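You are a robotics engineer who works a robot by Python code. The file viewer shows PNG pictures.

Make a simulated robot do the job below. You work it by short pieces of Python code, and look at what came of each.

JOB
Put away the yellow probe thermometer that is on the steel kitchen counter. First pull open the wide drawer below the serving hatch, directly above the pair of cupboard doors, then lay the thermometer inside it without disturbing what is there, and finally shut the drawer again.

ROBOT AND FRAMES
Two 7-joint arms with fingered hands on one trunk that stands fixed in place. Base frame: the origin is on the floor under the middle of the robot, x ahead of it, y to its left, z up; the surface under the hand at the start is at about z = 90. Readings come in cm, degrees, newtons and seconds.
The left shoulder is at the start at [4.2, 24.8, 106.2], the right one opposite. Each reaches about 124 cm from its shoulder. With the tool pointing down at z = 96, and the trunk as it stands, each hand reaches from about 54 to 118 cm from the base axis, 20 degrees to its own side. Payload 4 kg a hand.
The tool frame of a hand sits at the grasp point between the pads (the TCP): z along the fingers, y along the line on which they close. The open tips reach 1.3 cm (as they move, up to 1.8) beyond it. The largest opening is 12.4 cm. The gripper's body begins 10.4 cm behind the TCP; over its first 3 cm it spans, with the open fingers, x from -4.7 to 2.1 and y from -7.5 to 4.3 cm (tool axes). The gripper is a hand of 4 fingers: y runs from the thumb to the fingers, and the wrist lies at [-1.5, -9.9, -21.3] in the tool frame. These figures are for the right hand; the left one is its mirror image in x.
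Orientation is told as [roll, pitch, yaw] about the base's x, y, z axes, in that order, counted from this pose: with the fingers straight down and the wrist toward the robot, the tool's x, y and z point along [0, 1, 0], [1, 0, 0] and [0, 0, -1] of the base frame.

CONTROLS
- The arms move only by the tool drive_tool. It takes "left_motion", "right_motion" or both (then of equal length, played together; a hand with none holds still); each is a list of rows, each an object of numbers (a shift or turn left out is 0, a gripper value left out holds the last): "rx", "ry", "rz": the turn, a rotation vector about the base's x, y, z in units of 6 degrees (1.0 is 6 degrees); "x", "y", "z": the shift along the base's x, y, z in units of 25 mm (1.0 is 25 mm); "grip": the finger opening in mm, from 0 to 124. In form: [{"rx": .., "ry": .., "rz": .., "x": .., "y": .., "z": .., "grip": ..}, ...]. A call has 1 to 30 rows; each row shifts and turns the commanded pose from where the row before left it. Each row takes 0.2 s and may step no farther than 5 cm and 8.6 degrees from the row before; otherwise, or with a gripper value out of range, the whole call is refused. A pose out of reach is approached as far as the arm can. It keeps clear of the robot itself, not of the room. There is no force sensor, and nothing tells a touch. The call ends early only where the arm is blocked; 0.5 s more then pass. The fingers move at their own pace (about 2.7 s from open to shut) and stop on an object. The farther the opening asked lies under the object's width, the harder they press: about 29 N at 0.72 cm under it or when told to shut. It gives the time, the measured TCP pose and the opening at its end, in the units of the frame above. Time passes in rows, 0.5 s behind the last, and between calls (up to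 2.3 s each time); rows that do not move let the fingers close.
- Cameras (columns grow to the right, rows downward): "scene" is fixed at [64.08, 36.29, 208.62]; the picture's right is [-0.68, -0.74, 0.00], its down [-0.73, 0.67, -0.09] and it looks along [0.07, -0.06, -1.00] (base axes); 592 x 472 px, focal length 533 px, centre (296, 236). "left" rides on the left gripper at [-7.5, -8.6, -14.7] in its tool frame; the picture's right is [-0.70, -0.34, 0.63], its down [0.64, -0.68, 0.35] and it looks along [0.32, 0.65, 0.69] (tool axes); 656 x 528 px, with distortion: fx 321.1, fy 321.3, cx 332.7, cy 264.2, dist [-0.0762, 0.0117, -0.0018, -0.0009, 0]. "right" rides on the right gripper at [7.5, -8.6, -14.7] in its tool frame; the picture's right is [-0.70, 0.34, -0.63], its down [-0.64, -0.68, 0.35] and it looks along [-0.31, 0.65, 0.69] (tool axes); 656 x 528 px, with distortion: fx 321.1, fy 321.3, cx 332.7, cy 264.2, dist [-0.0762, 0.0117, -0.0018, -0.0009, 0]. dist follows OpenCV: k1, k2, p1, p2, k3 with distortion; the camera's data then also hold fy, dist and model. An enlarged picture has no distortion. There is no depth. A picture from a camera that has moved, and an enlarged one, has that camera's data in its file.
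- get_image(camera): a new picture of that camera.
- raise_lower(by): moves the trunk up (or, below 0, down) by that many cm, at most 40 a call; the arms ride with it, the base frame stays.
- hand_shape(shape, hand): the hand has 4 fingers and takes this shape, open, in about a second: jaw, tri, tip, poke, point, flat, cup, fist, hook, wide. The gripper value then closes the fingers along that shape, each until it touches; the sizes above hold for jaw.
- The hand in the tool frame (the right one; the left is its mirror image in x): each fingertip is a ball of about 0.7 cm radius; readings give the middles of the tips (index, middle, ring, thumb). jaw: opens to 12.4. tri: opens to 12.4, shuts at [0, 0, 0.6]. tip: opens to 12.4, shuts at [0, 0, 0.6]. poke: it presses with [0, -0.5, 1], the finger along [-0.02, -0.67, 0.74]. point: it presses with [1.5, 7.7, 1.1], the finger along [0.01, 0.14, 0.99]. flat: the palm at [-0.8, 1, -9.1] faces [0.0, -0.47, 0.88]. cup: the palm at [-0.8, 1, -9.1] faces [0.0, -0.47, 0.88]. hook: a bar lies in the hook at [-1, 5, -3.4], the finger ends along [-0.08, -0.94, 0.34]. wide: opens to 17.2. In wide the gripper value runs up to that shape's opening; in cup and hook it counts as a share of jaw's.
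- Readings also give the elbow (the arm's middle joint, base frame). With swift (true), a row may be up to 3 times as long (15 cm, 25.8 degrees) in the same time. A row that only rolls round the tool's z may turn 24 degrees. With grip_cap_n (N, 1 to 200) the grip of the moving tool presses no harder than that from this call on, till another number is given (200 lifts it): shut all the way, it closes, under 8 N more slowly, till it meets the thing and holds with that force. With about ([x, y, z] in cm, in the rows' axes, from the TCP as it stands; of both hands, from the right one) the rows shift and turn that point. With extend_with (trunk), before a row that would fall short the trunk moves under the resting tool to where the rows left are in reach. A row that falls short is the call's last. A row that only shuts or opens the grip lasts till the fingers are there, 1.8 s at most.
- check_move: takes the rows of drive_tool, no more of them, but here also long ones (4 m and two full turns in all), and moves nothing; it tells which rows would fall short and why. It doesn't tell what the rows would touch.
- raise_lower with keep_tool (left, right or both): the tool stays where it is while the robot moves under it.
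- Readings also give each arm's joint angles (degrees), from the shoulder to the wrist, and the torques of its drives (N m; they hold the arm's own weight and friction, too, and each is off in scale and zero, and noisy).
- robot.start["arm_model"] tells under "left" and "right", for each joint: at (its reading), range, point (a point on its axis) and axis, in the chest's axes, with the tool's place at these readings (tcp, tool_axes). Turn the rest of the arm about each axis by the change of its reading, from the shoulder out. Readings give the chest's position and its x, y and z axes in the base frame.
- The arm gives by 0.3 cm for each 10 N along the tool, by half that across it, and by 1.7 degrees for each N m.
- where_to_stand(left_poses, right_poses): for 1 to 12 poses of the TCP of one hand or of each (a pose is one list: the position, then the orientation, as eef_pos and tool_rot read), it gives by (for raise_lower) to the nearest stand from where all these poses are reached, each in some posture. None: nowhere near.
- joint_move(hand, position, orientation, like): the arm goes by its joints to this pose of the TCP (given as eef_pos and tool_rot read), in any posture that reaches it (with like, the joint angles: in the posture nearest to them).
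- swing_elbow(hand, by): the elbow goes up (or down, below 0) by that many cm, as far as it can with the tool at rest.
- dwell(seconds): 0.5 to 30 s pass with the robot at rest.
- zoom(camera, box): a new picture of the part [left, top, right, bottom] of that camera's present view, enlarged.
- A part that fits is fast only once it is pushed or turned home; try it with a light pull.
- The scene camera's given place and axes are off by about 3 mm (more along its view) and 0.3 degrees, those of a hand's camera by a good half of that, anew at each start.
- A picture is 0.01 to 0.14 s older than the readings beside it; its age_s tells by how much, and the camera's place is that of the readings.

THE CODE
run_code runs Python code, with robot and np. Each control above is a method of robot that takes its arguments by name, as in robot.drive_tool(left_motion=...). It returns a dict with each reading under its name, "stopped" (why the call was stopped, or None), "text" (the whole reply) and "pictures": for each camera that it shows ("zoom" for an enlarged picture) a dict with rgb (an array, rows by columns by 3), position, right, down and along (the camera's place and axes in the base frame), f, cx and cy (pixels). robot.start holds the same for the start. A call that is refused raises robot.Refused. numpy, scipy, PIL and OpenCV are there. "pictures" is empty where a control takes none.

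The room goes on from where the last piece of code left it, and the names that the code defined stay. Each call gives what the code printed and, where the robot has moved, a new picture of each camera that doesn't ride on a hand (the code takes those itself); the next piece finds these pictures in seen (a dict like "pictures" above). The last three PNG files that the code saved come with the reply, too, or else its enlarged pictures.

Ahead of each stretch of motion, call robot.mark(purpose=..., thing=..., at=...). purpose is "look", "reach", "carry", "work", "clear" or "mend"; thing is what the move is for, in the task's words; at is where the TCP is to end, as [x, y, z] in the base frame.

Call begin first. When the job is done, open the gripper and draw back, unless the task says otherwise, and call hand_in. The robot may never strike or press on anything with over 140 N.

Request:
begin()

```text
The code runs in /workdir/runs/start0.
t: 0.0
left_eef_pos: [62.83, 57.99, 116.86]
left_tool_rot: [-0.1, 0.0, 0.0]
left_width: 12.36
left_shape: jaw
left_fingertips: [[-0.82, 6.92, 0.58], [0.87, 6.95, 0.45], [2.62, 6.96, 0.03], [0.01, -6.93, 0.05]]
left_joint angles: [75.6, 66.0, -16.6, 103.9, 72.4, -108.9, 20.4]
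left_joint torques: [18.32, 12.92, 16.39, 1.28, -0.27, 0.92, 0.14]
left_elbow: [25.75, 71.77, 100.88]
right_eef_pos: [86.18, -4.87, 109.76]
right_tool_rot: [-0.1, 0.0, 0.0]
right_width: 12.38
right_shape: jaw
right_fingertips: [[0.85, 6.89, 0.49], [-0.9, 6.88, 0.43], [-2.54, 6.94, -0.03], [0.0, -6.87, 0.15]]
right_joint angles: [108.0, 26.6, -74.4, 86.6, -114.9, 90.4, -123.5]
right_joint torques: [48.27, -0.4, 16.84, -0.67, -0.9, -0.34, -0.26]
right_elbow: [51.53, -45.05, 114.82]
trunk travel left (down, up): [-22.5, 25.3]
chest position: [0.93, 0.24, 106.63]
chest axes: [[0.9874, -0.0005, -0.1585], [0.0, 1.0, -0.0029], [0.1585, 0.0028, 0.9874]]
at 0 s; pictures: scene
```

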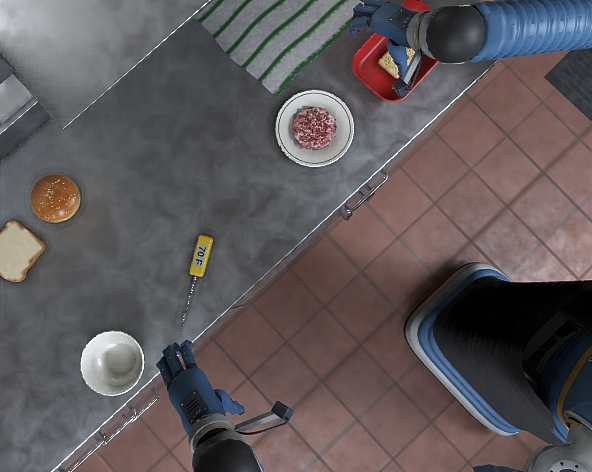

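```python
from PIL import Image
print(robot.start.keys())
print(robot.start['arm_model'])
ps={}
for c in ['left','right','scene']:
    r=robot.get_image(camera=c); p=r['pictures'][c]; ps[c]=p
    Image.fromarray(p['rgb']).save(f'{c}0.png')
    print(c,{k:v for k,v in p.items() if k!='rgb'})
```

```text
dict_keys(['stopped', 'text', 't', 'left_eef_pos', 'left_tool_rot', 'left_width', 'left_shape', 'left_fingertips', 'left_joint angles', 'left_joint torques', 'left_elbow', 'right_eef_pos', 'right_tool_rot', 'right_width', 'right_shape', 'right_fingertips', 'right_joint angles', 'right_joint torques', 'right_elbow', 'trunk travel left (down, up)', 'chest position', 'chest axes', 'pictures', 'arm_model'])
{'left': {'at': [75.58, 65.98, -16.58, 103.88, 72.37, -108.88, 20.44], 'range': [[-66.0, 170.0], [-23.0, 147.0], [-147.0, 147.0], [2.0, 144.0], [-164.0, 164.0], [-115.0, 115.0], [-172.0, 172.0]], 'point': [[3.37, 15.97, 0.18], [3.37, 24.5, 0.2], [9.52, 38.76, -1.31], [25.66, 71.59, -1.66], [33.28, 69.6, 12.02], [45.61, 58.69, 40.21], [49.59, 58.71, 36.41]], 'axis': [[0.0005, -1.0, -0.0028], [0.2437, -0.0026, 0.9698], [-0.3944, -0.9138, 0.0966], [0.7796, -0.3884, -0.4912], [-0.3776, 0.3342, -0.8636], [-0.24, -0.936, -0.2573], [-0.724, -0.004, 0.6898]], 'slides': [False, False, False, False, False, False, False], 'tcp': [58.86, 57.29, 20.78], 'tool_axes': [[-0.001, 1.0, 0.0047], [0.9866, 0.0002, 0.1631], [0.1631, 0.0048, -0.9866]]}, 'right': {'at': [107.99, 26.65, -74.45, 86.59, -114.89, 90.41, -123.54], 'range': [[-66.0, 170.0], [-23.0, 147.0], [-147.0, 147.0], [2.0, 144.0], [-164.0, 164.0], [-115.0, 115.0], [-172.0, 172.0]], 'point': [[3.39, -16.58, 0.08], [3.39, -25.11, 0.06], [16.63, -32.11, 4.42], [48.72, -45.31, 16.03], [57.51, -34.36, 23.24], [69.76, -7.2, 36.58], [73.74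, -7.18, 32.78]], 'axis': [[0.0005, -1.0, -0.0028], [0.3141, 0.0028, -0.9494], [0.8487, -0.4489, 0.2795], [-0.4167, -0.2423, 0.8761], [0.3755, 0.8319, 0.4087], [-0.5756, 0.5549, -0.6007], [0.7237, 0.0037, -0.6901]], 'slides': [False, False, False, False, False, False, False], 'tcp': [83.01, -5.6, 17.16], 'tool_axes': [[-0.0008, 1.0, 0.0046], [0.9867, 0.0, 0.1627], [0.1627, 0.0047, -0.9867]]}}
left {'position': array([ 54.28,  50.57, 131.54]), 'right': array([-0.3381, -0.6969, -0.6324]), 'down': array([-0.6816,  0.6447, -0.346 ]), 'along': array([ 0.6488,  0.3141, -0.6931]), 'f': 321.1, 'cx': 332.7, 'cy': 264.2, 'fy': 321.3, 'dist': array([-0.0762,  0.0117, -0.0018, -0.0009,  0.    ]), 'model': 'radial', 'age_s': 0.128}
right {'position': array([ 77.49,   2.48, 124.54]), 'right': array([ 0.3371, -0.6958,  0.6342]), 'down': array([-0.6818, -0.645 , -0.3452]), 'along': array([ 0.6492, -0.3161, -0.6918]), 'f': 321.1, 'cx': 332.7, 'cy': 264.2, 'fy': 321.3, 'dist': array([-0.0762,  0.0117, -0.0018, -0.0009,  0.    ]), 'model': 'radial', 'age_s': 0.121}
scene {'position': array([ 64.08,  36.29, 208.62]), 'right': array([-0.6766, -0.7364,  0.    ]), 'down': array([-0.7335,  0.6739, -0.0884]), 'along': array([ 0.0651, -0.0598, -0.9961]), 'f': 532.8, 'cx': 296.0, 'cy': 236.0, 'age_s': 0.111}
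at 0 s; pictures: left0.png, right0.png, scene0.png
```

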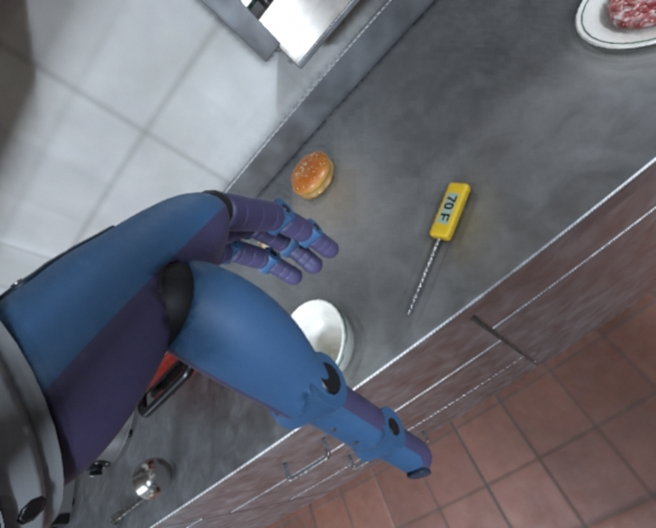

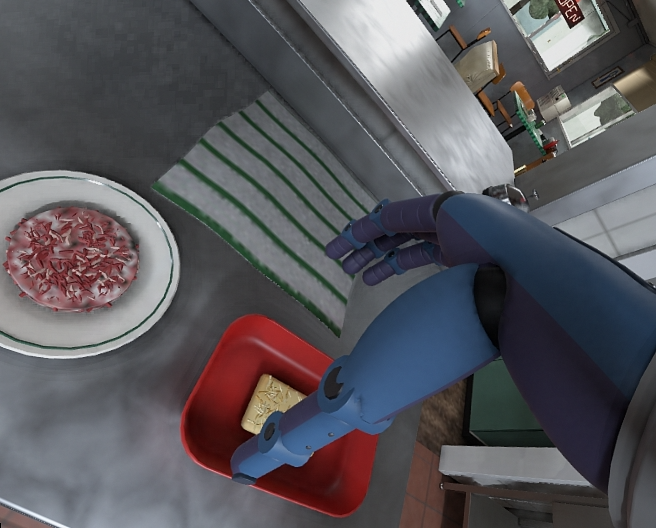

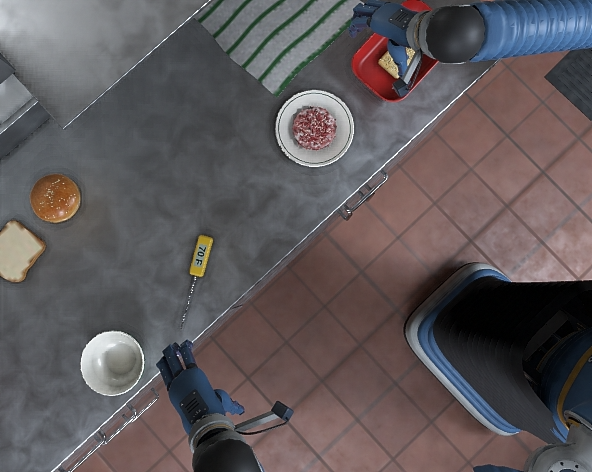

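```python
import cv2
def ray(p,u,v):
    if 'dist' in p and p['dist'] is not None:
        K=np.array([[p['f'],0,p['cx']],[0,p.get('fy',p['f']),p['cy']],[0,0,1]])
        x,y=cv2.undistortPoints(np.array([[[u,v]]],float),K,np.array(p['dist']))[0,0]
    else:
        x,y=(u-p['cx'])/p['f'],(v-p['cy'])/p['f']
    d=np.array(p['along'])+x*np.array(p['right'])+y*np.array(p['down'])
    return np.array(p['position'],float),d/np.linalg.norm(d)
def onp(p,u,v,val,ax=2):
    o,d=ray(p,u,v); return o+d*(val-o[ax])/d[ax]
def proj(p,P):
    q=np.array(P,float)-p['position']; c=np.array([q@p['right'],q@p['down'],q@p['along']])
    if 'dist' in p and p['dist'] is not None:
        K=np.array([[p['f'],0,p['cx']],[0,p.get('fy',p['f']),p['cy']],[0,0,1]])
        return cv2.projectPoints(c[None],np.zeros(3),np.zeros(3),K,np.array(p['dist']))[0][0,0]
    return np.array([p['cx']+p['f']*c[0]/c[2],p['cy']+p['f']*c[1]/c[2]])
def tri(*obs):
    A=np.zeros((3,3));b=np.zeros(3);rs=[]
    for p,u,v in obs:
        o,d=ray(p,u,v);M=np.eye(3)-np.outer(d,d);A+=M;b+=M@o;rs.append((o,M))
    X=np.linalg.solve(A,b)
    return X,[round(float(np.linalg.norm(M@(X-o))),2) for o,M in rs]
def zm(cam,box,name):
    r=robot.zoom(camera=cam,box=box);p=r['pictures']['zoom'];Image.fromarray(p['rgb']).save(name+'.png');return p
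np.set_printoptions(precision=2,suppress=True)
S=ps['scene'];L=ps['left'];R=ps['right']
for uv in [(498,61),(55,468),(300,247),(205,236),(197,275),(181,328),(64,128),(210,2)]:
    print(uv,onp(S,*uv,90))
print(tri((S,181,328),(L,409,315)),tri((S,206,236),(L,460,183)))
z1=zm('scene',[290,140,410,260],'z1')
z2=zm('scene',[150,220,310,360],'z2')
z3=zm('left',[400,200,656,440],'z3')
```

```text
(498, 61) [ 70.15 -32.44  90.  ]
(55, 468) [ 70.01 101.27  90.  ]
(300, 247) [69.41 30.18 90.  ]
(205, 236) [85.59 44.15 90.  ]
(197, 275) [80.3  51.24 90.  ]
(181, 328) [73.99 61.57 90.  ]
(64, 128) [125.73  51.36  90.  ]
(210, 2) [125.6    6.93  90.  ]
(array([73.67, 60.96, 93.56]), [0.16, 0.16]) (array([85.09, 44.21, 92.78]), [0.43, 0.43])
at 0 s; pictures: z1.png, z2.png, z3.png
```

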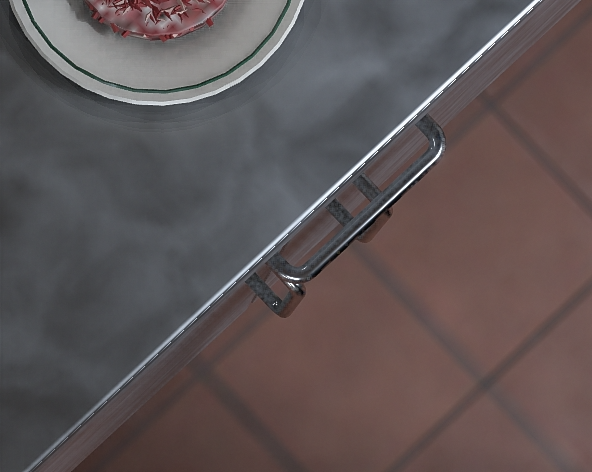

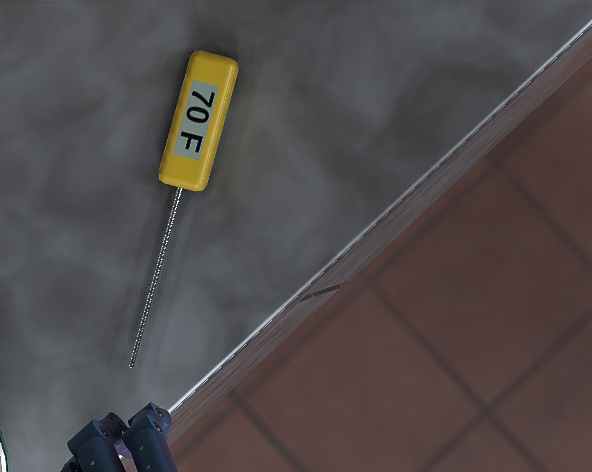

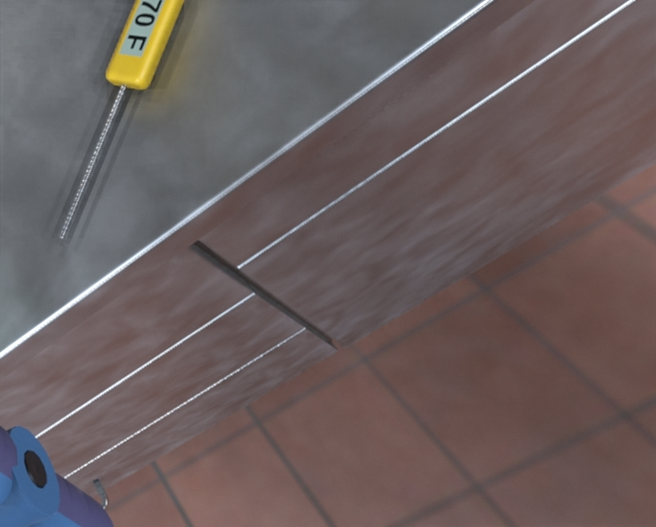

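```python
print('gap top',tri((z2,302,299),(z3,196,243)))
print('gap bot',tri((z2,339,287),(z3,334,346)))
print('tip',tri((z2,131,367),(z3,62,238)))
print('probe root',tri((z2,179,189),(z3,123,87)))
# counter edge: 
for z in (90,91,92,93):
    print(z,[onp(z3,*uv,z) for uv in [(0,355),(490,0)]],[onp(z2,*uv,z) for uv in [(170,411),(590,22)]])
for x in (70,71,72,73):
    print(x,[onp(z3,*uv,x,0) for uv in [(196,243),(238,267),(632,0),(254,294),(305,328),(334,346)]])
z4=zm('left',[240,400,440,528],'z4')
z5=zm('scene',[330,160,400,230],'z5')
z6=zm('scene',[40,370,180,472],'z6')
```

```text
gap top (array([69.67, 52.78, 89.77]), [2.22, 2.22])
gap bot (array([71.07, 55.14, 28.43]), [0.79, 0.79])
tip (array([73.48, 60.88, 94.2 ]), [0.1, 0.1])
probe root (array([80.02, 51.62, 93.17]), [0.36, 0.36])
90 [array([71.35, 70.68, 90.  ]), array([71.32, 34.71, 90.  ])] [array([70.  , 61.69, 90.  ]), array([70.19, 24.23, 90.  ])]
91 [array([70.94, 70.2 , 91.  ]), array([70.91, 35.09, 91.  ])] [array([69.95, 61.48, 91.  ]), array([70.13, 24.34, 91.  ])]
92 [array([70.53, 69.71, 92.  ]), array([70.5 , 35.48, 92.  ])] [array([69.9 , 61.26, 92.  ]), array([70.08, 24.44, 92.  ])]
93 [array([70.12, 69.23, 93.  ]), array([70.09, 35.86, 93.  ])] [array([69.85, 61.05, 93.  ]), array([70.03, 24.54, 93.  ])]
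70 [array([70.  , 55.04, 89.42]), array([70.  , 54.67, 80.93]), array([70.  , 27.42, 80.95]), array([70.  , 55.69, 73.08]), array([70.  , 55.64, 52.99]), array([70.  , 55.46, 36.69])]
71 [array([71.  , 55.32, 86.74]), array([71.  , 54.93, 77.71]), array([71.  , 25.95, 77.73]), array([71.  , 56.01, 69.36]), array([71.  , 55.96, 48.  ]), array([71.  , 55.77, 30.65])]
72 [array([72.  , 55.61, 84.06]), array([72.  , 55.19, 74.5 ]), array([72.  , 24.48, 74.51]), array([72.  , 56.34, 65.65]), array([72.  , 56.28, 43.  ]), array([72.  , 56.08, 24.62])]
73 [array([73.  , 55.89, 81.38]), array([73.  , 55.45, 71.28]), array([73.  , 23.  , 71.29]), array([73.  , 56.66, 61.93]), array([73.  , 56.6 , 38.01]), array([73.  , 56.39, 18.58])]
at 0 s; pictures: z4.png, z5.png, z6.png
```

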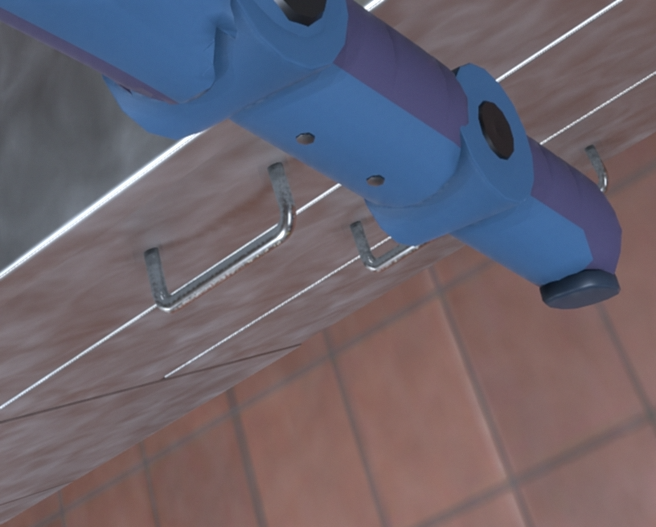

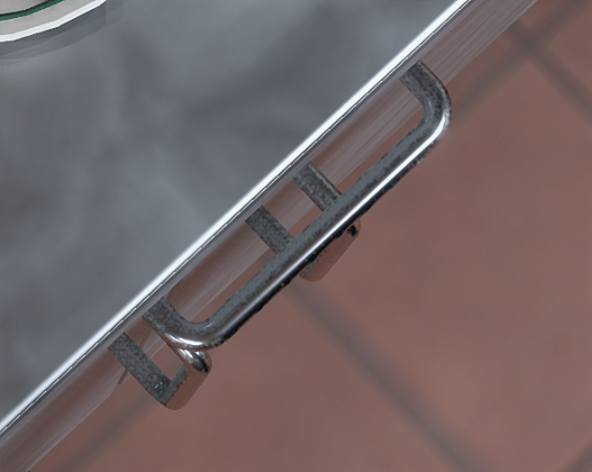

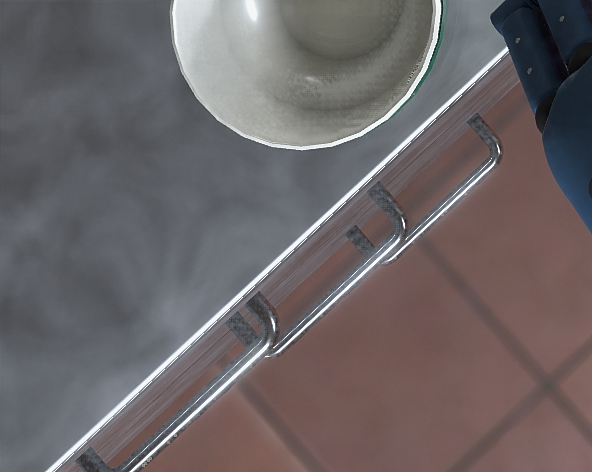

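```python
print(tri((z6,256,299),(z4,277,168)),tri((z6,88,453),(z4,152,252)))
print(tri((z6,235,320),(z4,356,226)),tri((z6,475,122),(z4,591,150)))
print('bend',tri((z6,272,335),(z4,286,225)))
for z in (82,84,86,88):
    print(z,[onp(z5,*uv,z) for uv in [(410,72),(155,307),(415,143),(228,320),(320,230)]])
for z in (70,72,74,76):
    print(z,[onp(z5,*uv,z) for uv in [(305,172),(117,343),(255,212),(175,405),(345,235)]])
```

```text
(array([70.47, 93.31, 78.77]), [0.99, 0.99]) (array([ 70.71, 106.26,  77.66]), [1.11, 1.11])
(array([ 71.2 , 106.5 ,  54.07]), [0.61, 0.61]) (array([70.53, 92.24, 35.67]), [0.43, 0.43])
bend (array([68.18, 95.05, 76.94]), [0.61, 0.61])
82 [array([69.98,  2.72, 82.  ]), array([69.95, 15.23, 82.  ]), array([67.99,  4.36, 82.  ]), array([67.86, 13.64, 82.  ]), array([68.  ,  9.01, 82.  ])]
84 [array([69.89,  3.25, 84.  ]), array([69.86, 15.56, 84.  ]), array([67.93,  4.86, 84.  ]), array([67.8, 14. , 84. ]), array([67.94,  9.44, 84.  ])]
86 [array([69.8 ,  3.78, 86.  ]), array([69.77, 15.9 , 86.  ]), array([67.87,  5.37, 86.  ]), array([67.74, 14.35, 86.  ]), array([67.88,  9.87, 86.  ])]
88 [array([69.7 ,  4.31, 88.  ]), array([69.68, 16.23, 88.  ]), array([67.81,  5.87, 88.  ]), array([67.68, 14.71, 88.  ]), array([67.81, 10.3 , 88.  ])]
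70 [array([70.44,  5.29, 70.  ]), array([70.48, 15.29, 70.  ]), array([70.61,  7.81, 70.  ]), array([67.18, 15.28, 70.  ]), array([67.57,  5.84, 70.  ])]
72 [array([70.34,  5.73, 72.  ]), array([70.39, 15.59, 72.  ]), array([70.51,  8.22, 72.  ]), array([67.13, 15.59, 72.  ]), array([67.52,  6.28, 72.  ])]
74 [array([70.25,  6.18, 74.  ]), array([70.29, 15.89, 74.  ]), array([70.42,  8.63, 74.  ]), array([67.09, 15.89, 74.  ]), array([67.47,  6.72, 74.  ])]
76 [array([70.16,  6.63, 76.  ]), array([70.2, 16.2, 76. ]), array([70.32,  9.04, 76.  ]), array([67.04, 16.19, 76.  ]), array([67.42,  7.16, 76.  ])]
at 0 s; pictures: none, as the robot has not moved
```

```python
from scipy.spatial.transform import Rotation as Rot, Slerp
B0=np.array([[0,1,0],[1,0,0],[0,0,-1]],float).T
def Rm(rpy): return Rot.from_euler('xyz',rpy,degrees=True)
def toolR(rpy): return Rm(rpy).as_matrix()@B0
def row(p0,r0,p1,r1,g=None):
    d=(np.array(p1,float)-np.array(p0,float))/2.5
    rv=(r1*r0.inv()).as_rotvec(degrees=True)/6
    o=dict(x=float(d[0]),y=float(d[1]),z=float(d[2]),rx=float(rv[0]),ry=float(rv[1]),rz=float(rv[2]))
    if g is not None:o['grip']=float(g)
    return o
st=robot.start
for pitch,yaw in [(-75,0),(-75,15),(-75,30),(-60,0),(-60,20),(-90,20)]:
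    W=[(st['right_eef_pos'],Rm(st['right_tool_rot'])),([64,5,102],Rm([0,pitch*.6,yaw*.6])),([58,9,87],Rm([0,pitch,yaw])),([68,9.5,84],Rm([0,pitch,yaw])),([55,9.5,84],Rm([0,pitch,yaw])),([48,9.5,84],Rm([0,pitch,yaw])),([43,9.5,84],Rm([0,pitch,yaw])),([38,9.5,84],Rm([0,pitch,yaw]))]
    rows=[row(*W[i],*W[i+1]) for i in range(len(W)-1)]
    r=robot.check_move(right_motion=rows)
    print(pitch,yaw,r['text'])
print(r.keys())
```

```text
-75 0 right hand would fall short: row 2, 3, 4, 5, 6, 7 (row 2: the arm would meet the robot's body; short by 5.0 cm and 9.0 degrees; no clear posture reaches the last pose from here; with extend_with the robot looks for a place from which the rows are in reach)
right fingertips at the last pose, as now bent (base frame): [[40.1, 10.1, 90.7], [40.1, 8.4, 90.7], [39.6, 6.7, 90.9], [36.1, 9.3, 77.4]]
-75 15 right hand would fall short: row 2, 3, 4, 5, 6, 7 (row 2: joint 3, 5 at its end (1 is at the shoulder); short by 5.2 cm and 10.0 degrees; no clear posture reaches the last pose from here; it does with the tool turned by [-11.0, 19.0, -20.0] degrees about the base axes; with extend_with the robot looks for a place from which the rows are in reach)
right fingertips at the last pose, as now bent (base frame): [[39.8, 10.6, 90.7], [40.2, 9.0, 90.7], [40.2, 7.2, 90.9], [36.2, 8.8, 77.4]]
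-75 30 right hand would fall short: row 2, 3, 4, 5, 6, 7 (row 2: joint 5 at its end (1 is at the shoulder); short by 16.4 cm and 32.0 degrees; no clear posture reaches the last pose from here; it does with the tool turned by [15.0, -16.0, 20.0] degrees about the base axes; with extend_with the robot looks for a place from which the rows are in reach)
right fingertips at the last pose, as now bent (base frame): [[39.4, 11.1, 90.7], [40.2, 9.6, 90.7], [40.7, 7.9, 90.9], [36.3, 8.4, 77.4]]
-60 0 right hand would fall short: row 4, 5, 6, 7 (row 4: the arm would meet the robot's body; short by 2.9 cm and 0.0 degrees; no clear posture reaches the last pose from here; it does with the tool turned by [-8.0, 0.0, -13.0] degrees about the base axes; with extend_with the robot looks for a place from which the rows are in reach)
right fingertips at the last pose, as now bent (base frame): [[41.7, 10.1, 89.9], [41.7, 8.4, 89.8], [41.3, 6.7, 90.2], [34.4, 9.3, 78.1]]
-60 20 right hand would fall short: row 2, 3, 4, 5, 6, 7 (row 2: joint 3, 5 at its end (1 is at the shoulder); short by 6.1 cm and 9.0 degrees; no clear posture reaches the last pose from here; with extend_with the robot looks for a place from which the rows are in reach)
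right fingertips at the last pose, as now bent (base frame): [[41.2, 11.4, 89.9], [41.8, 9.8, 89.8], [42.0, 8.0, 90.2], [34.6, 8.1, 78.1]]
-90 20 right hand would fall short: row 2, 3, 4, 5, 6, 7 (row 2: joint 3, 5 at its end (1 is at the shoulder); short by 13.3 cm and 30.0 degrees; no clear posture reaches the last pose from here; it does with the tool turned by [0.0, 0.0, 30.0] degrees about the base axes; with extend_with the robot looks for a place from which the rows are in reach)
right fingertips at the last pose, as now bent (base frame): [[38.0, 10.2, 91.0], [38.6, 8.6, 91.0], [38.7, 6.8, 91.1], [37.9, 9.3, 77.2]]
dict_keys(['stopped', 'text', 'right hand would fall short', 'right fingertips at the last pose, as now bent (base frame)', 'pictures'])
at 0 s; pictures: scene
```

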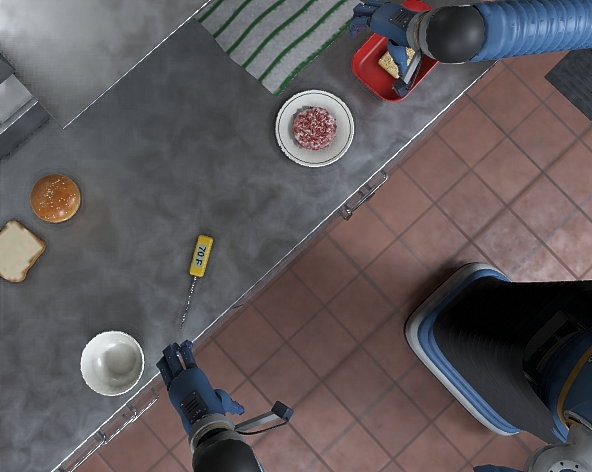

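```python
from scipy.optimize import least_squares
AM=st['arm_model']
def fk(h,q,cp=None,ca=None):
    m=AM[h]; Rr=np.eye(3); t=np.zeros(3); pts=[]
    for i in range(7):
        p=np.array(m['point'][i]);a=np.array(m['axis'][i]);a=a/np.linalg.norm(a)
        pts.append(Rr@p+t)
        Ri=Rot.from_rotvec(a*np.radians(q[i]-m['at'][i])).as_matrix()
        t=Rr@(p-Ri@p)+t; Rr=Rr@Ri
    P=Rr@np.array(m['tcp'])+t; T=Rr@np.array(m['tool_axes']).T
    cp=np.array(st['chest position'] if cp is None else cp); C=np.array(st['chest axes'] if ca is None else ca).T
    return cp+C@P, C@T, np.array([cp+C@x for x in pts])
print(fk('right',st['right_joint angles']))
for h in ['right','left']:
  for pitch in [-30,-45,-60,-75]:
    out=[]
    for yaw in [-30,-15,0,15,30]:
        poses=[[x,9.5,84,0,pitch,yaw] for x in (68,56,45)]
        r=robot.where_to_stand(**{h+'_poses':poses})
        out.append(r.get('by'))
    print(h,pitch,out)
print(r['text'])
```

```text
(array([ 85.59,  -5.27, 110.49]), array([[-0.  ,  1.  ,  0.01],
       [ 1.  ,  0.  ,  0.  ],
       [ 0.  ,  0.01, -1.  ]]), array([[  4.29, -16.34, 106.22],
       [  4.29, -24.87, 106.22],
       [ 18.06, -31.85, 108.45],
       [ 51.59, -45.01, 114.88],
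       [ 61.4 , -34.03, 120.59],
       [ 75.57,  -6.83, 131.76],
       [ 78.9 ,  -6.82, 127.38]]))
right -30 [0.0, 0.0, 0.0, 10.0, 10.0]
right -45 [None, 0.0, 0.0, None, 10.0]
right -60 [0.0, 0.0, 0.0, None, 10.0]
right -75 [0.0, 0.0, 0.0, None, 0.0]
left -30 [20.0, 20.0, 20.0, 20.0, 10.0]
left -45 [20.0, 20.0, 20.0, 20.0, 10.0]
left -60 [10.0, 20.0, 10.0, 10.0, 20.0]
left -75 [10.0, None, None, None, 0.0]
by: 0.0
at 0 s; pictures: scene
```

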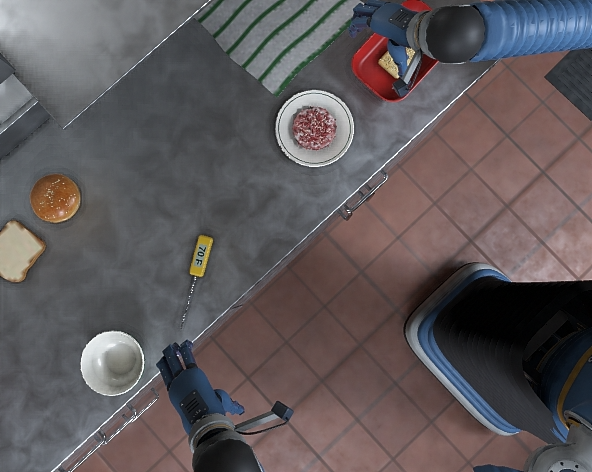

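```python
rng=np.random.default_rng(0)
def ik(h,P,T,q0,w=0.0,cp=None,ca=None):
    lo,hi=np.array(AM[h]['range']).T
    q0=np.clip(np.array(q0,float),lo+1.01,hi-1.01)
    def f(q):
        p,t,_=fk(h,q,cp,ca)
        return np.r_[p-P,Rot.from_matrix(t@T.T).as_rotvec(degrees=True)*.5,w*(q-q0)]
    s=least_squares(f,q0,bounds=(lo+1,hi-1),max_nfev=60)
    return s.x,np.linalg.norm(s.fun[:6])
def sols(h,P,rpy,n=40,**k):
    lo,hi=np.array(AM[h]['range']).T; out=[]
    for i in range(n):
        q,e=ik(h,np.array(P,float),toolR(rpy),rng.uniform(lo,hi),**k)
        if e<.2 and all(np.abs(q-o).max()>15 for o in out): out.append(q)
    return sorted(out,key=lambda q:(q[5]>0,q[2]))
for P in ([68,9.5,84],[45,9.5,84]):
  for rpy in ([0,-60,0],):
    print(P,rpy)
    for q in sols('right',P,rpy):
        _,_,pts=fk('right',q); print(np.round(q),'elbow',np.round(pts[3]),'wrist',np.round(pts[5]))
```

```text
[68, 9.5, 84] [0, -60, 0]
[  91.   18. -108.  121.  -20. -107.  102.] elbow [ 54. -38.  98.] wrist [45.  8. 86.]
[ 48.  16. -66. 121. -47. -82.  65.] elbow [ 37. -36.  67.] wrist [45.  8. 86.]
[ 32.   6. -51. 121. -53. -67.  52.] elbow [ 27. -28.  59.] wrist [45.  8. 86.]
[  8. -22. -30. 121. -52. -34.  21.] elbow [ 7. -4. 59.] wrist [45.  8. 86.]
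[  67.   21.  -84.  121.  143.   95. -100.] elbow [ 47. -40.  80.] wrist [45.  8. 86.]
[  31.    5.  -50.  121.  127.   65. -129.] elbow [ 26. -27.  59.] wrist [45.  8. 86.]
[  14.  -13.  -35.  121.  125.   43. -149.] elbow [ 12. -11.  57.] wrist [45.  8. 86.]
[45, 9.5, 84] [0, -60, 0]
[  48.   13.  -89.  139.  -62. -108.   59.] elbow [ 37. -33.  67.] wrist [22.  8. 86.]
[ 31.  11. -77. 139. -69. -91.  51.] elbow [ 24. -31.  59.] wrist [22.  8. 86.]
[ 15.   6. -67. 139. -73. -74.  45.] elbow [ 11. -27.  55.] wrist [22.  8. 86.]
[ -1.  -3. -57. 139. -76. -56.  39.] elbow [ -3. -19.  55.] wrist [22.  8. 86.]
[-19. -16. -49. 139. -76. -32.  31.] elbow [-17.  -8.  62.] wrist [22.  8. 86.]
[  -8.   -8.  -54.  139.  104.   46. -144.] elbow [ -9. -15.  57.] wrist [22.  8. 86.]
[ -26.  -22.  -47.  139.  106.   23. -154.] elbow [-21.  -3.  66.] wrist [22.  8. 86.]
at 0 s; pictures: none, as the robot has not moved
```

```python
def rpy_of(Rt): # tool matrix -> rpy
    return Rot.from_matrix(Rt@B0.T).as_euler('xyz',degrees=True)
def flipR(el,yaw=0):
    # tool z toward +x, el degrees below level, thumb on top
    z=np.array([np.cos(np.radians(el)),0,-np.sin(np.radians(el))]); x=np.array([0,-1.,0]); y=np.cross(z,x)
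    return Rot.from_euler('z',yaw,degrees=True).as_matrix()@np.c_[x,y,z]
print(flipR(0),rpy_of(flipR(10)))
for P in ([68,9.5,84],[45,9.5,84]):
  for el in (-15,1,20):
    rpy=rpy_of(flipR(el)); print(P,el,rpy)
    for q in sols('right',P,rpy,n=30):
        _,_,pts=fk('right',q); print('  ',np.round(q),'elbow',np.round(pts[3]),'wrist',np.round(pts[5]))
for el in (-15,1,20):
    print(el,[robot.where_to_stand(right_poses=[[x,9.5,84,*map(float,rpy_of(flipR(el,yw)))] for x in (68,56,45,42)]).get('by') for yw in (-20,0,20)])
```

```text
[[ 0.  0.  1.]
 [-1.  0.  0.]
 [ 0. -1.  0.]] [  0.  80. 180.]
[68, 9.5, 84] -15 [180.  75.   0.]
   [ 123.   -3. -134.  119.   33.  -86.  -37.] elbow [ 53. -19. 125.] wrist [45. 11. 88.]
   [ 109.    7. -122.  119.   24.  -95.  -53.] elbow [ 56. -28. 114.] wrist [45. 11. 88.]
   [  78.   17.  -93.  119.    1. -102.  -87.] elbow [ 52. -37.  88.] wrist [45. 11. 88.]
   [  36.    4.  -54.  119.  -30.  -89. -132.] elbow [ 30. -26.  61.] wrist [45. 11. 88.]
   [  11.  -22.  -33.  119.  -43.  -66. -163.] elbow [ 9. -4. 59.] wrist [45. 11. 88.]
   [ 100.   12. -114.  119. -163.   98.  117.] elbow [ 56. -32. 106.] wrist [45. 11. 88.]
   [ 12. -21. -34. 119. 137.  67.  18.] elbow [10. -5. 59.] wrist [45. 11. 88.]
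[68, 9.5, 84] 1 [  0.  89. 180.]
   [  72.   16.  -80.  119.   15. -105.  -96.] elbow [ 50. -36.  84.] wrist [47. 11. 94.]
   [  20.  -22.  -33.  119.  -37.  -90. -165.] elbow [16. -4. 60.] wrist [47. 11. 94.]
   [  98.   15. -104.  119. -147.   94.  109.] elbow [ 55. -35. 105.] wrist [47. 11. 94.]
   [  83.   17.  -90.  119. -157.  101.   95.] elbow [ 53. -37.  93.] wrist [47. 11. 94.]
   [ 39.  -0. -49. 119. 163. 104.  43.] elbow [ 32. -22.  62.] wrist [47. 11. 94.]
   [ 21. -21. -34. 119. 144.  91.  16.] elbow [17. -5. 60.] wrist [47. 11. 94.]
[68, 9.5, 84] 20 [  0.  70. 180.]
   [ 113.   14. -110.  116.   62.  -77.  -72.] elbow [ 54. -34. 117.] wrist [ 51.  11. 101.]
   [  85.   17.  -83.  116.   46. -101.  -88.] elbow [ 54. -37.  95.] wrist [ 51.  11. 101.]
   [  30.  -22.  -31.  116.  -27. -114. -163.] elbow [25. -4. 63.] wrist [ 51.  11. 100.]
   [ 141.   -6. -138.  116. -105.   43.  124.] elbow [ 44. -17. 139.] wrist [ 51.  11. 101.]
   [  84.   17.  -82.  116. -135.  101.   91.] elbow [ 54. -37.  94.] wrist [ 51.  11. 101.]
   [  65.   11.  -64.  116. -152.  114.   73.] elbow [ 48. -32.  79.] wrist [ 51.  11. 101.]
   [ 30. -22. -31. 116. 153. 114.  17.] elbow [25. -4. 63.] wrist [ 51.  11. 100.]
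[45, 9.5, 84] -15 [180.  75.   0.]
   [ 117.  -14. -125.  137.   44. -113.  -23.] elbow [ 52.  -9. 120.] wrist [22. 11. 88.]
   [  -1.   -8.  -59.  137.  -60.  -80. -150.] elbow [ -2. -15.  55.] wrist [22. 11. 88.]
   [ -18.  -19.  -53.  137.  -63.  -61. -161.] elbow [-15.  -5.  62.] wrist [22. 11. 88.]
   [ 36.   7. -79. 137. 137. 114.  56.] elbow [ 29. -28.  60.] wrist [22. 11. 88.]
   [ 10.  -2. -64. 137. 124.  91.  37.] elbow [  7. -20.  54.] wrist [22. 11. 88.]
   [-21. -21. -52. 137. 117.  57.  16.] elbow [-17.  -3.  64.] wrist [22. 11. 88.]
[45, 9.5, 84] 1 [  0.  89. 180.]
   [ 112.   -4. -115.  138.   49. -106.  -35.] elbow [ 55. -18. 117.] wrist [24. 11. 94.]
   [   7.  -12.  -59.  138.  -50. -103. -156.] elbow [  5. -11.  56.] wrist [24. 11. 94.]
   [ 102.    0. -110.  138. -137.  114.  137.] elbow [ 56. -22. 108.] wrist [24. 11. 94.]
   [ 19.  -5. -63. 138. 137. 114.  35.] elbow [ 15. -17.  56.] wrist [24. 11. 94.]
   [ -6. -20. -55. 138. 124.  90.  14.] elbow [-6. -4. 60.] wrist [24. 11. 94.]
[45, 9.5, 84] 20 [  0.  70. 180.]
   [ 105.    6. -102.  137.   61. -100.  -49.] elbow [ 56. -27. 111.] wrist [ 28.  11. 101.]
   [  90.    8.  -93.  137.   54. -113.  -58.] elbow [ 56. -29.  98.] wrist [ 28.  11. 101.]
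   [ 119.    2. -110.  137. -114.   86.  138.] elbow [ 54. -23. 123.] wrist [ 28.  11. 101.]
   [  90.    8.  -93.  137. -126.  113.  122.] elbow [ 56. -29.  98.] wrist [ 28.  11. 101.]
-15 [None, 0.0, 10.0]
1 [0.0, 0.0, 10.0]
20 [0.0, 0.0, 10.0]
at 0 s; pictures: scene
```

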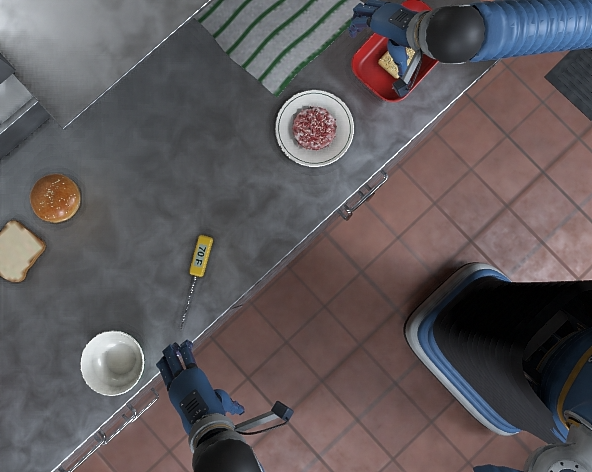

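```python
q0=np.array(st['right_joint angles'])
def RofT(T): return Rot.from_matrix(T@B0.T)
for el in (12,18):
    q1,e=ik('right',np.array([60,9.5,87.]),flipR(el),[105,12,-105,125,-130,92,120],w=.01);print(el,np.round(q1),e)
    for s in np.linspace(0,1,11):
        p,T,pts=fk('right',q0+(q1-q0)*s); print('  ',np.round(p),'z',T[:,2],'y',T[:,1],'wrist',np.round(pts[5]))
```

```text
12 [ 108.   13. -104.  126. -127.   93.  116.] 0.00144794281540715
   [ 86.  -5. 110.] z [ 0.01  0.   -1.  ] y [1.   0.   0.01] wrist [ 76.  -7. 132.]
   [ 84.  -0. 108.] z [ 0.04  0.17 -0.98] y [ 0.97 -0.26 -0.01] wrist [ 73.  -3. 129.]
   [ 82.   4. 106.] z [ 0.12  0.33 -0.94] y [ 0.87 -0.49 -0.06] wrist [ 70.   1. 126.]
   [ 80.   8. 103.] z [ 0.24  0.45 -0.86] y [ 0.73 -0.67 -0.15] wrist [ 67.   4. 122.]
   [ 78.  11. 101.] z [ 0.38  0.53 -0.75] y [ 0.56 -0.79 -0.28] wrist [ 64.   6. 119.]
   [76. 12. 99.] z [ 0.53  0.56 -0.63] y [ 0.37 -0.83 -0.43] wrist [ 60.   9. 116.]
   [74. 13. 97.] z [ 0.68  0.54 -0.5 ] y [ 0.19 -0.79 -0.59] wrist [ 56.  10. 113.]
   [71. 13. 95.] z [ 0.8   0.46 -0.38] y [ 0.03 -0.67 -0.74] wrist [ 53.  11. 109.]
   [68. 13. 92.] z [ 0.9   0.33 -0.29] y [-0.09 -0.49 -0.87] wrist [ 49.  12. 106.]
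   [64. 11. 90.] z [ 0.96  0.18 -0.22] y [-0.18 -0.26 -0.95] wrist [ 45.  12. 104.]
   [60. 10. 87.] z [ 0.98 -0.   -0.21] y [-0.21  0.   -0.98] wrist [ 41.  11. 101.]
18 [ 107.   15. -101.  125. -121.   91.  113.] 0.003786397987550021
   [ 86.  -5. 110.] z [ 0.01  0.   -1.  ] y [1.   0.   0.01] wrist [ 76.  -7. 132.]
   [ 84.  -0. 108.] z [ 0.03  0.18 -0.98] y [ 0.97 -0.25 -0.02] wrist [ 73.  -3. 129.]
   [ 82.   4. 106.] z [ 0.1   0.34 -0.93] y [ 0.88 -0.48 -0.08] wrist [ 70.   0. 126.]
   [ 80.   8. 104.] z [ 0.21  0.47 -0.86] y [ 0.73 -0.66 -0.18] wrist [ 67.   3. 123.]
   [ 78.  10. 102.] z [ 0.35  0.56 -0.76] y [ 0.56 -0.77 -0.31] wrist [ 64.   6. 120.]
   [ 76.  12. 100.] z [ 0.49  0.59 -0.64] y [ 0.36 -0.81 -0.46] wrist [ 61.   8. 117.]
   [74. 13. 97.] z [ 0.64  0.56 -0.53] y [ 0.16 -0.77 -0.62] wrist [ 57.   9. 114.]
   [71. 13. 95.] z [ 0.77  0.48 -0.43] y [-0.02 -0.66 -0.75] wrist [ 54.  10. 111.]
   [68. 13. 93.] z [ 0.87  0.35 -0.36] y [-0.16 -0.48 -0.86] wrist [ 50.  11. 108.]
   [64. 11. 90.] z [ 0.93  0.18 -0.31] y [-0.26 -0.25 -0.93] wrist [ 46.  11. 105.]
   [60. 10. 87.] z [ 0.95 -0.   -0.31] y [-0.31  0.   -0.95] wrist [ 43.  11. 103.]
at 0 s; pictures: none, as the robot has not moved
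```

```python
def bez(Ps,s):
    Ps=[np.array(p,float) for p in Ps]
    while len(Ps)>1: Ps=[a+(b-a)*s for a,b in zip(Ps[:-1],Ps[1:])]
    return Ps[0]
def ease(n,a=.6):
    u=np.linspace(0,1,n+1); return u-a*np.sin(2*np.pi*u)/(2*np.pi)
def mkrows(poses,grips=None):
    return [row(*poses[i],*poses[i+1],None if grips is None else grips[i]) for i in range(len(poses)-1)]
def lim(rows): return max(np.linalg.norm([r['x'],r['y'],r['z']])*2.5 for r in rows),max(np.linalg.norm([r['rx'],r['ry'],r['rz']])*6 for r in rows)
HP=np.array([[x,y,z] for x in(-4.7,2.4) for y,z in [(8.9,-3),(7.5,1.2),(-7.7,1.2),(-7.5,-10.4),(4.3,-10.4),(-7.5,-14)]]+[[7.5,-8.6,-14.7],[9.5,-10,-14]])
def cdist(P): # distance to the counter block
    dx=np.maximum(70-P[:,0],0);dz=np.maximum(P[:,2]-93,0);return np.hypot(dx,dz).min()
EL=15
Rg=RofT(flipR(EL)); r0=Rm(st['right_tool_rot']); p0=np.array(st['right_eef_pos'])
rv=(Rg*r0.inv()).as_rotvec(); ang=np.linalg.norm(rv); ax=rv/ang
if ax[2]>0: ax=-ax; ang=2*np.pi-ang
print(ax,np.degrees(ang))
for sign in (1,-1):
    t=(Rot.from_rotvec(sign*ax*ang/2)*r0).as_matrix()@B0; print(sign,t[:,2])
```

```text
[ 0.61 -0.   -0.79] 180.06087613803763
1 [ 0.48  0.61 -0.63]
-1 [ 0.48 -0.61 -0.63]
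at 0 s; pictures: none, as the robot has not moved
```

```python
N=26
E=ease(N,.2)
pre=np.array([61,9.5,86.])
poses=[(bez([p0,[70,0,113],[55,9,106],pre],s),Rot.from_rotvec(ax*ang*s)*r0) for s in E]
rowsA=mkrows(poses,[max(50,124-8*(i+1)) for i in range(N)])
print(lim(rowsA))
q=q0.copy()
for p,r in poses[::2]:
    T=r.as_matrix()@B0; q,e=ik('right',p,T,q,w=.02)
    print(np.round(p),round(cdist(p+HP@T.T),1),np.round(q),round(e,2),np.round(fk('right',q)[2][3]))
ext=[row(pre,Rg,[68.4,9.5,84],Rg),row([68.4,9.5,84],Rg,[50,9.5,84],Rg),row([50,9.5,84],Rg,[45,9.5,84],Rg),row([45,9.5,84],Rg,[41,9.5,84],Rg)]
print(robot.check_move(right_motion=rowsA+ext)['text'])
```

```text
(np.float64(1.9720654743464847), np.float64(8.297059799873908))
[ 86.  -5. 110.] 15.6 [ 108.   26.  -75.   86. -115.   90. -124.] 0.0 [ 52. -44. 115.]
[ 83.  -4. 110.] 15.4 [ 107.   27.  -73.   91. -115.   93. -110.] 0.02 [ 51. -46. 114.]
[ 80.  -3. 110.] 14.9 [ 106.   29.  -71.   96. -116.   96.  -95.] 0.02 [ 51. -47. 113.]
[ 77.  -2. 110.] 14.0 [ 104.   30.  -69.  102. -116.   99.  -79.] 0.02 [ 51. -48. 112.]
[ 73.  -0. 110.] 12.5 [ 102.   30.  -67.  108. -116.  103.  -61.] 0.02 [ 51. -48. 110.]
[ 70.   1. 109.] 10.4 [  99.   29.  -64.  114. -117.  107.  -41.] 0.02 [ 51. -47. 108.]
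[ 67.   3. 108.] 8.4 [  96.   27.  -63.  120. -119.  111.  -20.] 0.02 [ 52. -46. 105.]
[ 64.   5. 105.] 8.5 [  93.   25.  -63.  125. -121.  114.    1.] 0.03 [ 53. -44. 103.]
[ 62.   6. 103.] 7.2 [  93.   23.  -67.  128. -122.  114.   24.] 0.03 [ 53. -42. 102.]
[ 60.   7. 100.] 7.5 [  91.   21.  -71.  130. -125.  114.   44.] 0.03 [ 54. -40. 101.]
[60.  8. 96.] 9.1 [  89.   19.  -74.  130. -128.  114.   60.] 0.02 [ 54. -38.  99.]
[60.  9. 93.] 10.0 [  86.   17.  -77.  129. -133.  114.   73.] 0.02 [ 54. -37.  96.]
[60.  9. 90.] 7.6 [  81.   15.  -77.  127. -139.  114.   83.] 0.01 [ 53. -35.  92.]
[61. 10. 86.] 5.8 [  77.   14.  -78.  125. -144.  113.   92.] 0.01 [ 52. -34.  88.]
every row is in reach
right fingertips at the last pose, as now bent (base frame): [[39.5, 8.5, 77.4], [39.5, 10.2, 77.3], [39.0, 11.9, 77.4], [42.7, 9.3, 90.8]]
at 0 s; pictures: scene
```

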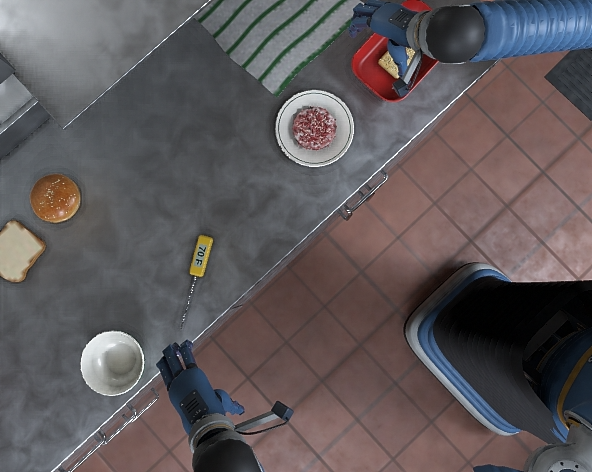

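```python
def show(r,h):
    print('t',r['t'],'stopped',r['stopped'])
    for k in ['eef_pos','tool_rot','width','joint angles','joint torques','elbow','fingertips']: print(' ',k,r[h+'_'+k])
    print('  chest',r['chest position'])
def pic(c,name):
    p=robot.get_image(camera=c)['pictures'][c];Image.fromarray(p['rgb']).save(name+'.png');return p
robot.mark(purpose='reach',thing='handle of the wide drawer',at=[68.4,9.5,84])
r=robot.drive_tool(right_motion=rowsA);show(r,'right')
cur={'right':(pre.copy(),Rg),'left':(np.array(st['left_eef_pos']),Rm(st['left_tool_rot']))}
R1=pic('right','r1')
```

```text
t 6.5 stopped None
  eef_pos [60.82, 9.15, 86.02]
  tool_rot [1.7, 75.0, -178.6]
  width 4.93
  joint angles [96.9, 16.2, -94.2, 125.8, -130.5, 100.1, 107.3]
  joint torques [40.81, -0.35, 17.65, 0.93, -0.92, 0.46, -0.64]
  elbow [55.15, -35.66, 104.15]
  fingertips [[0.8, 3.19, 0.53], [-0.88, 3.17, 0.51], [-2.47, 3.32, 0.06], [0.03, -3.21, 0.7]]
  chest [0.78, 0.48, 106.59]
at 7 s; pictures: scene, r1.png
```

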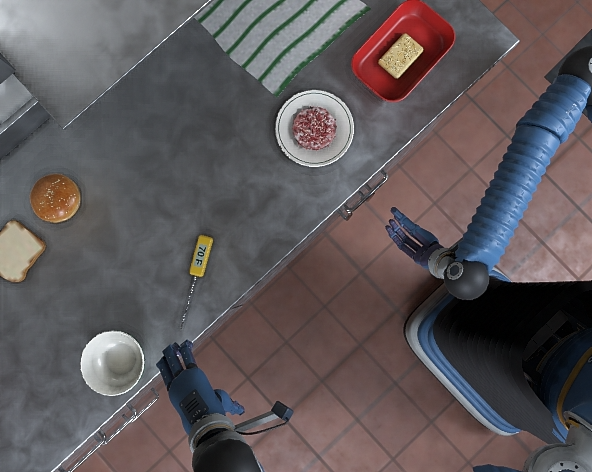

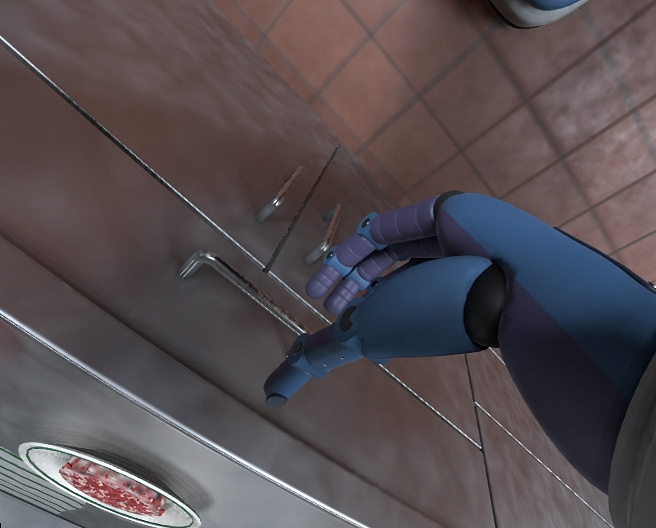

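```python
z7=zm('right',[160,200,360,360],'z7')
z8=zm('scene',[330,160,400,230],'z8')
print({k:v for k,v in z7.items() if k!='rgb'})
```

```text
{'position': array([48.81,  1.87, 98.3 ]), 'right': array([-0.7 ,  0.7 , -0.17]), 'down': array([0.51, 0.65, 0.56]), 'along': array([ 0.5 ,  0.31, -0.81]), 'f': 1026.3, 'cx': 567.7, 'cy': 210.3, 'age_s': 0.117}
at 7 s; pictures: z7.png, z8.png
```

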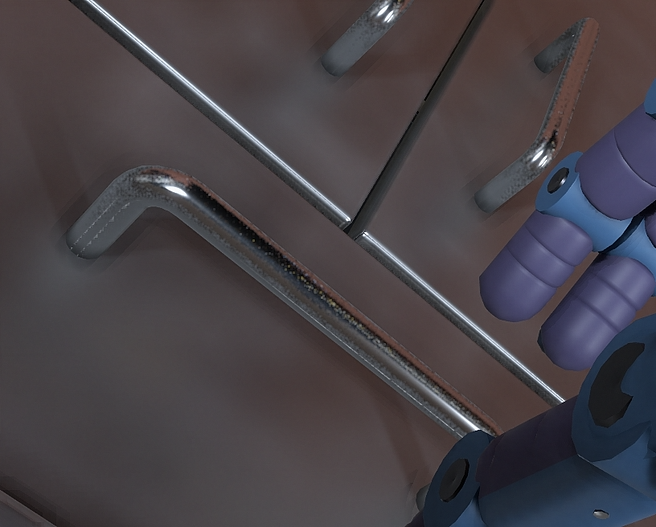

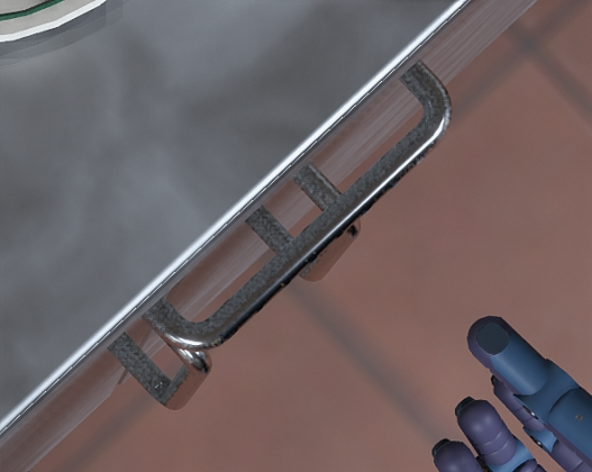

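```python
def tipsW(r,h):
    T=toolR(r[h+'_tool_rot']); return np.array(r[h+'_eef_pos'])+np.array(r[h+'_fingertips'])@T.T
tw=tipsW(r,'right');print(tw)
print('thumb by scene',onp(z8,492,340,tw[3,2]),'index',onp(z8,476,418,tw[0,2]),'middle',onp(z8,453,460,tw[1,2]))
print('index proj in z7',proj(z7,tw[0]),proj(z7,tw[1]),'thumb in R1',proj(R1,tw[3]))
print('post base',tri((z8,410,72),(z7,85,243)))
print('bend',tri((z8,436,108),(z7,150,185)))
for x in (67.5,67.8,68.1,68.4):
    print(x,[onp(z7,*uv,x,0) for uv in [(215,215),(330,312),(470,422)]])
for x in (70,70.3,70.6,71):
    print(x,[onp(z7,*uv,x,0) for uv in [(85,243),(355,232),(425,497),(335,62),(488,200)]],[onp(R1,*uv,x,0) for uv in [(0,230),(250,420),(0,312),(365,527)]])
```

```text
[[60.5   8.33 82.81]
 [60.5  10.01 82.82]
 [60.03 11.6  82.78]
 [62.33  9.14 88.94]]
thumb by scene [61.16  8.81 88.94] index [59.38  9.73 82.81] middle [58.85 11.35 82.82]
index proj in z7 [512.04 282.57] [570.97 334.53] thumb in R1 [278.47 385.41]
post base (array([70.1 ,  2.09, 80.27]), [0.17, 0.17])
bend (array([68.51,  2.14, 79.02]), [0.01, 0.01])
67.5 [array([67.5 ,  3.71, 79.44]), array([67.5 ,  7.44, 79.56]), array([67.5 , 12.34, 79.48])]
67.8 [array([67.8 ,  3.74, 79.14]), array([67.8 ,  7.52, 79.26]), array([67.8 , 12.51, 79.18])]
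68.1 [array([68.1 ,  3.76, 78.84]), array([68.1 ,  7.61, 78.96]), array([68.1 , 12.68, 78.87])]
68.4 [array([68.4 ,  3.79, 78.54]), array([68.4 ,  7.7 , 78.66]), array([68.4 , 12.85, 78.57])]
70 [array([70.  ,  1.93, 80.43]), array([70.  ,  7.64, 73.66]), array([70.  , 13.14, 80.31]), array([70.  ,  3.96, 67.4 ]), array([70.  , 11.46, 67.37])] [array([70.  , -7.52, 86.43]), array([70.  , 11.99, 87.36]), array([70.  , -3.78, 90.09]), array([70.  , 24.95, 90.04])]
70.3 [array([70.3 ,  1.94, 80.18]), array([70.3 ,  7.72, 73.31]), array([70.3 , 13.3 , 80.05]), array([70.3 ,  3.99, 66.96]), array([70.3 , 11.59, 66.93])] [array([70.3 , -7.65, 86.26]), array([70.3 , 12.13, 87.21]), array([70.3 , -3.86, 89.97]), array([70.3 , 25.28, 89.93])]
70.6 [array([70.6 ,  1.94, 79.92]), array([70.6 ,  7.8 , 72.96]), array([70.6 , 13.46, 79.8 ]), array([70.6 ,  4.01, 66.52]), array([70.6 , 11.73, 66.49])] [array([70.6 , -7.78, 86.09]), array([70.6 , 12.28, 87.05]), array([70.6 , -3.94, 89.85]), array([70.6 , 25.6 , 89.81])]
71 [array([71.  ,  1.94, 79.59]), array([71.  ,  7.91, 72.5 ]), array([71.  , 13.67, 79.46]), array([71.  ,  4.05, 65.94]), array([71.  , 11.91, 65.91])] [array([71.  , -7.96, 85.87]), array([71.  , 12.47, 86.84]), array([71.  , -4.05, 89.7 ]), array([71.  , 26.04, 89.65])]
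at 7 s; pictures: none, as the robot has not moved
```

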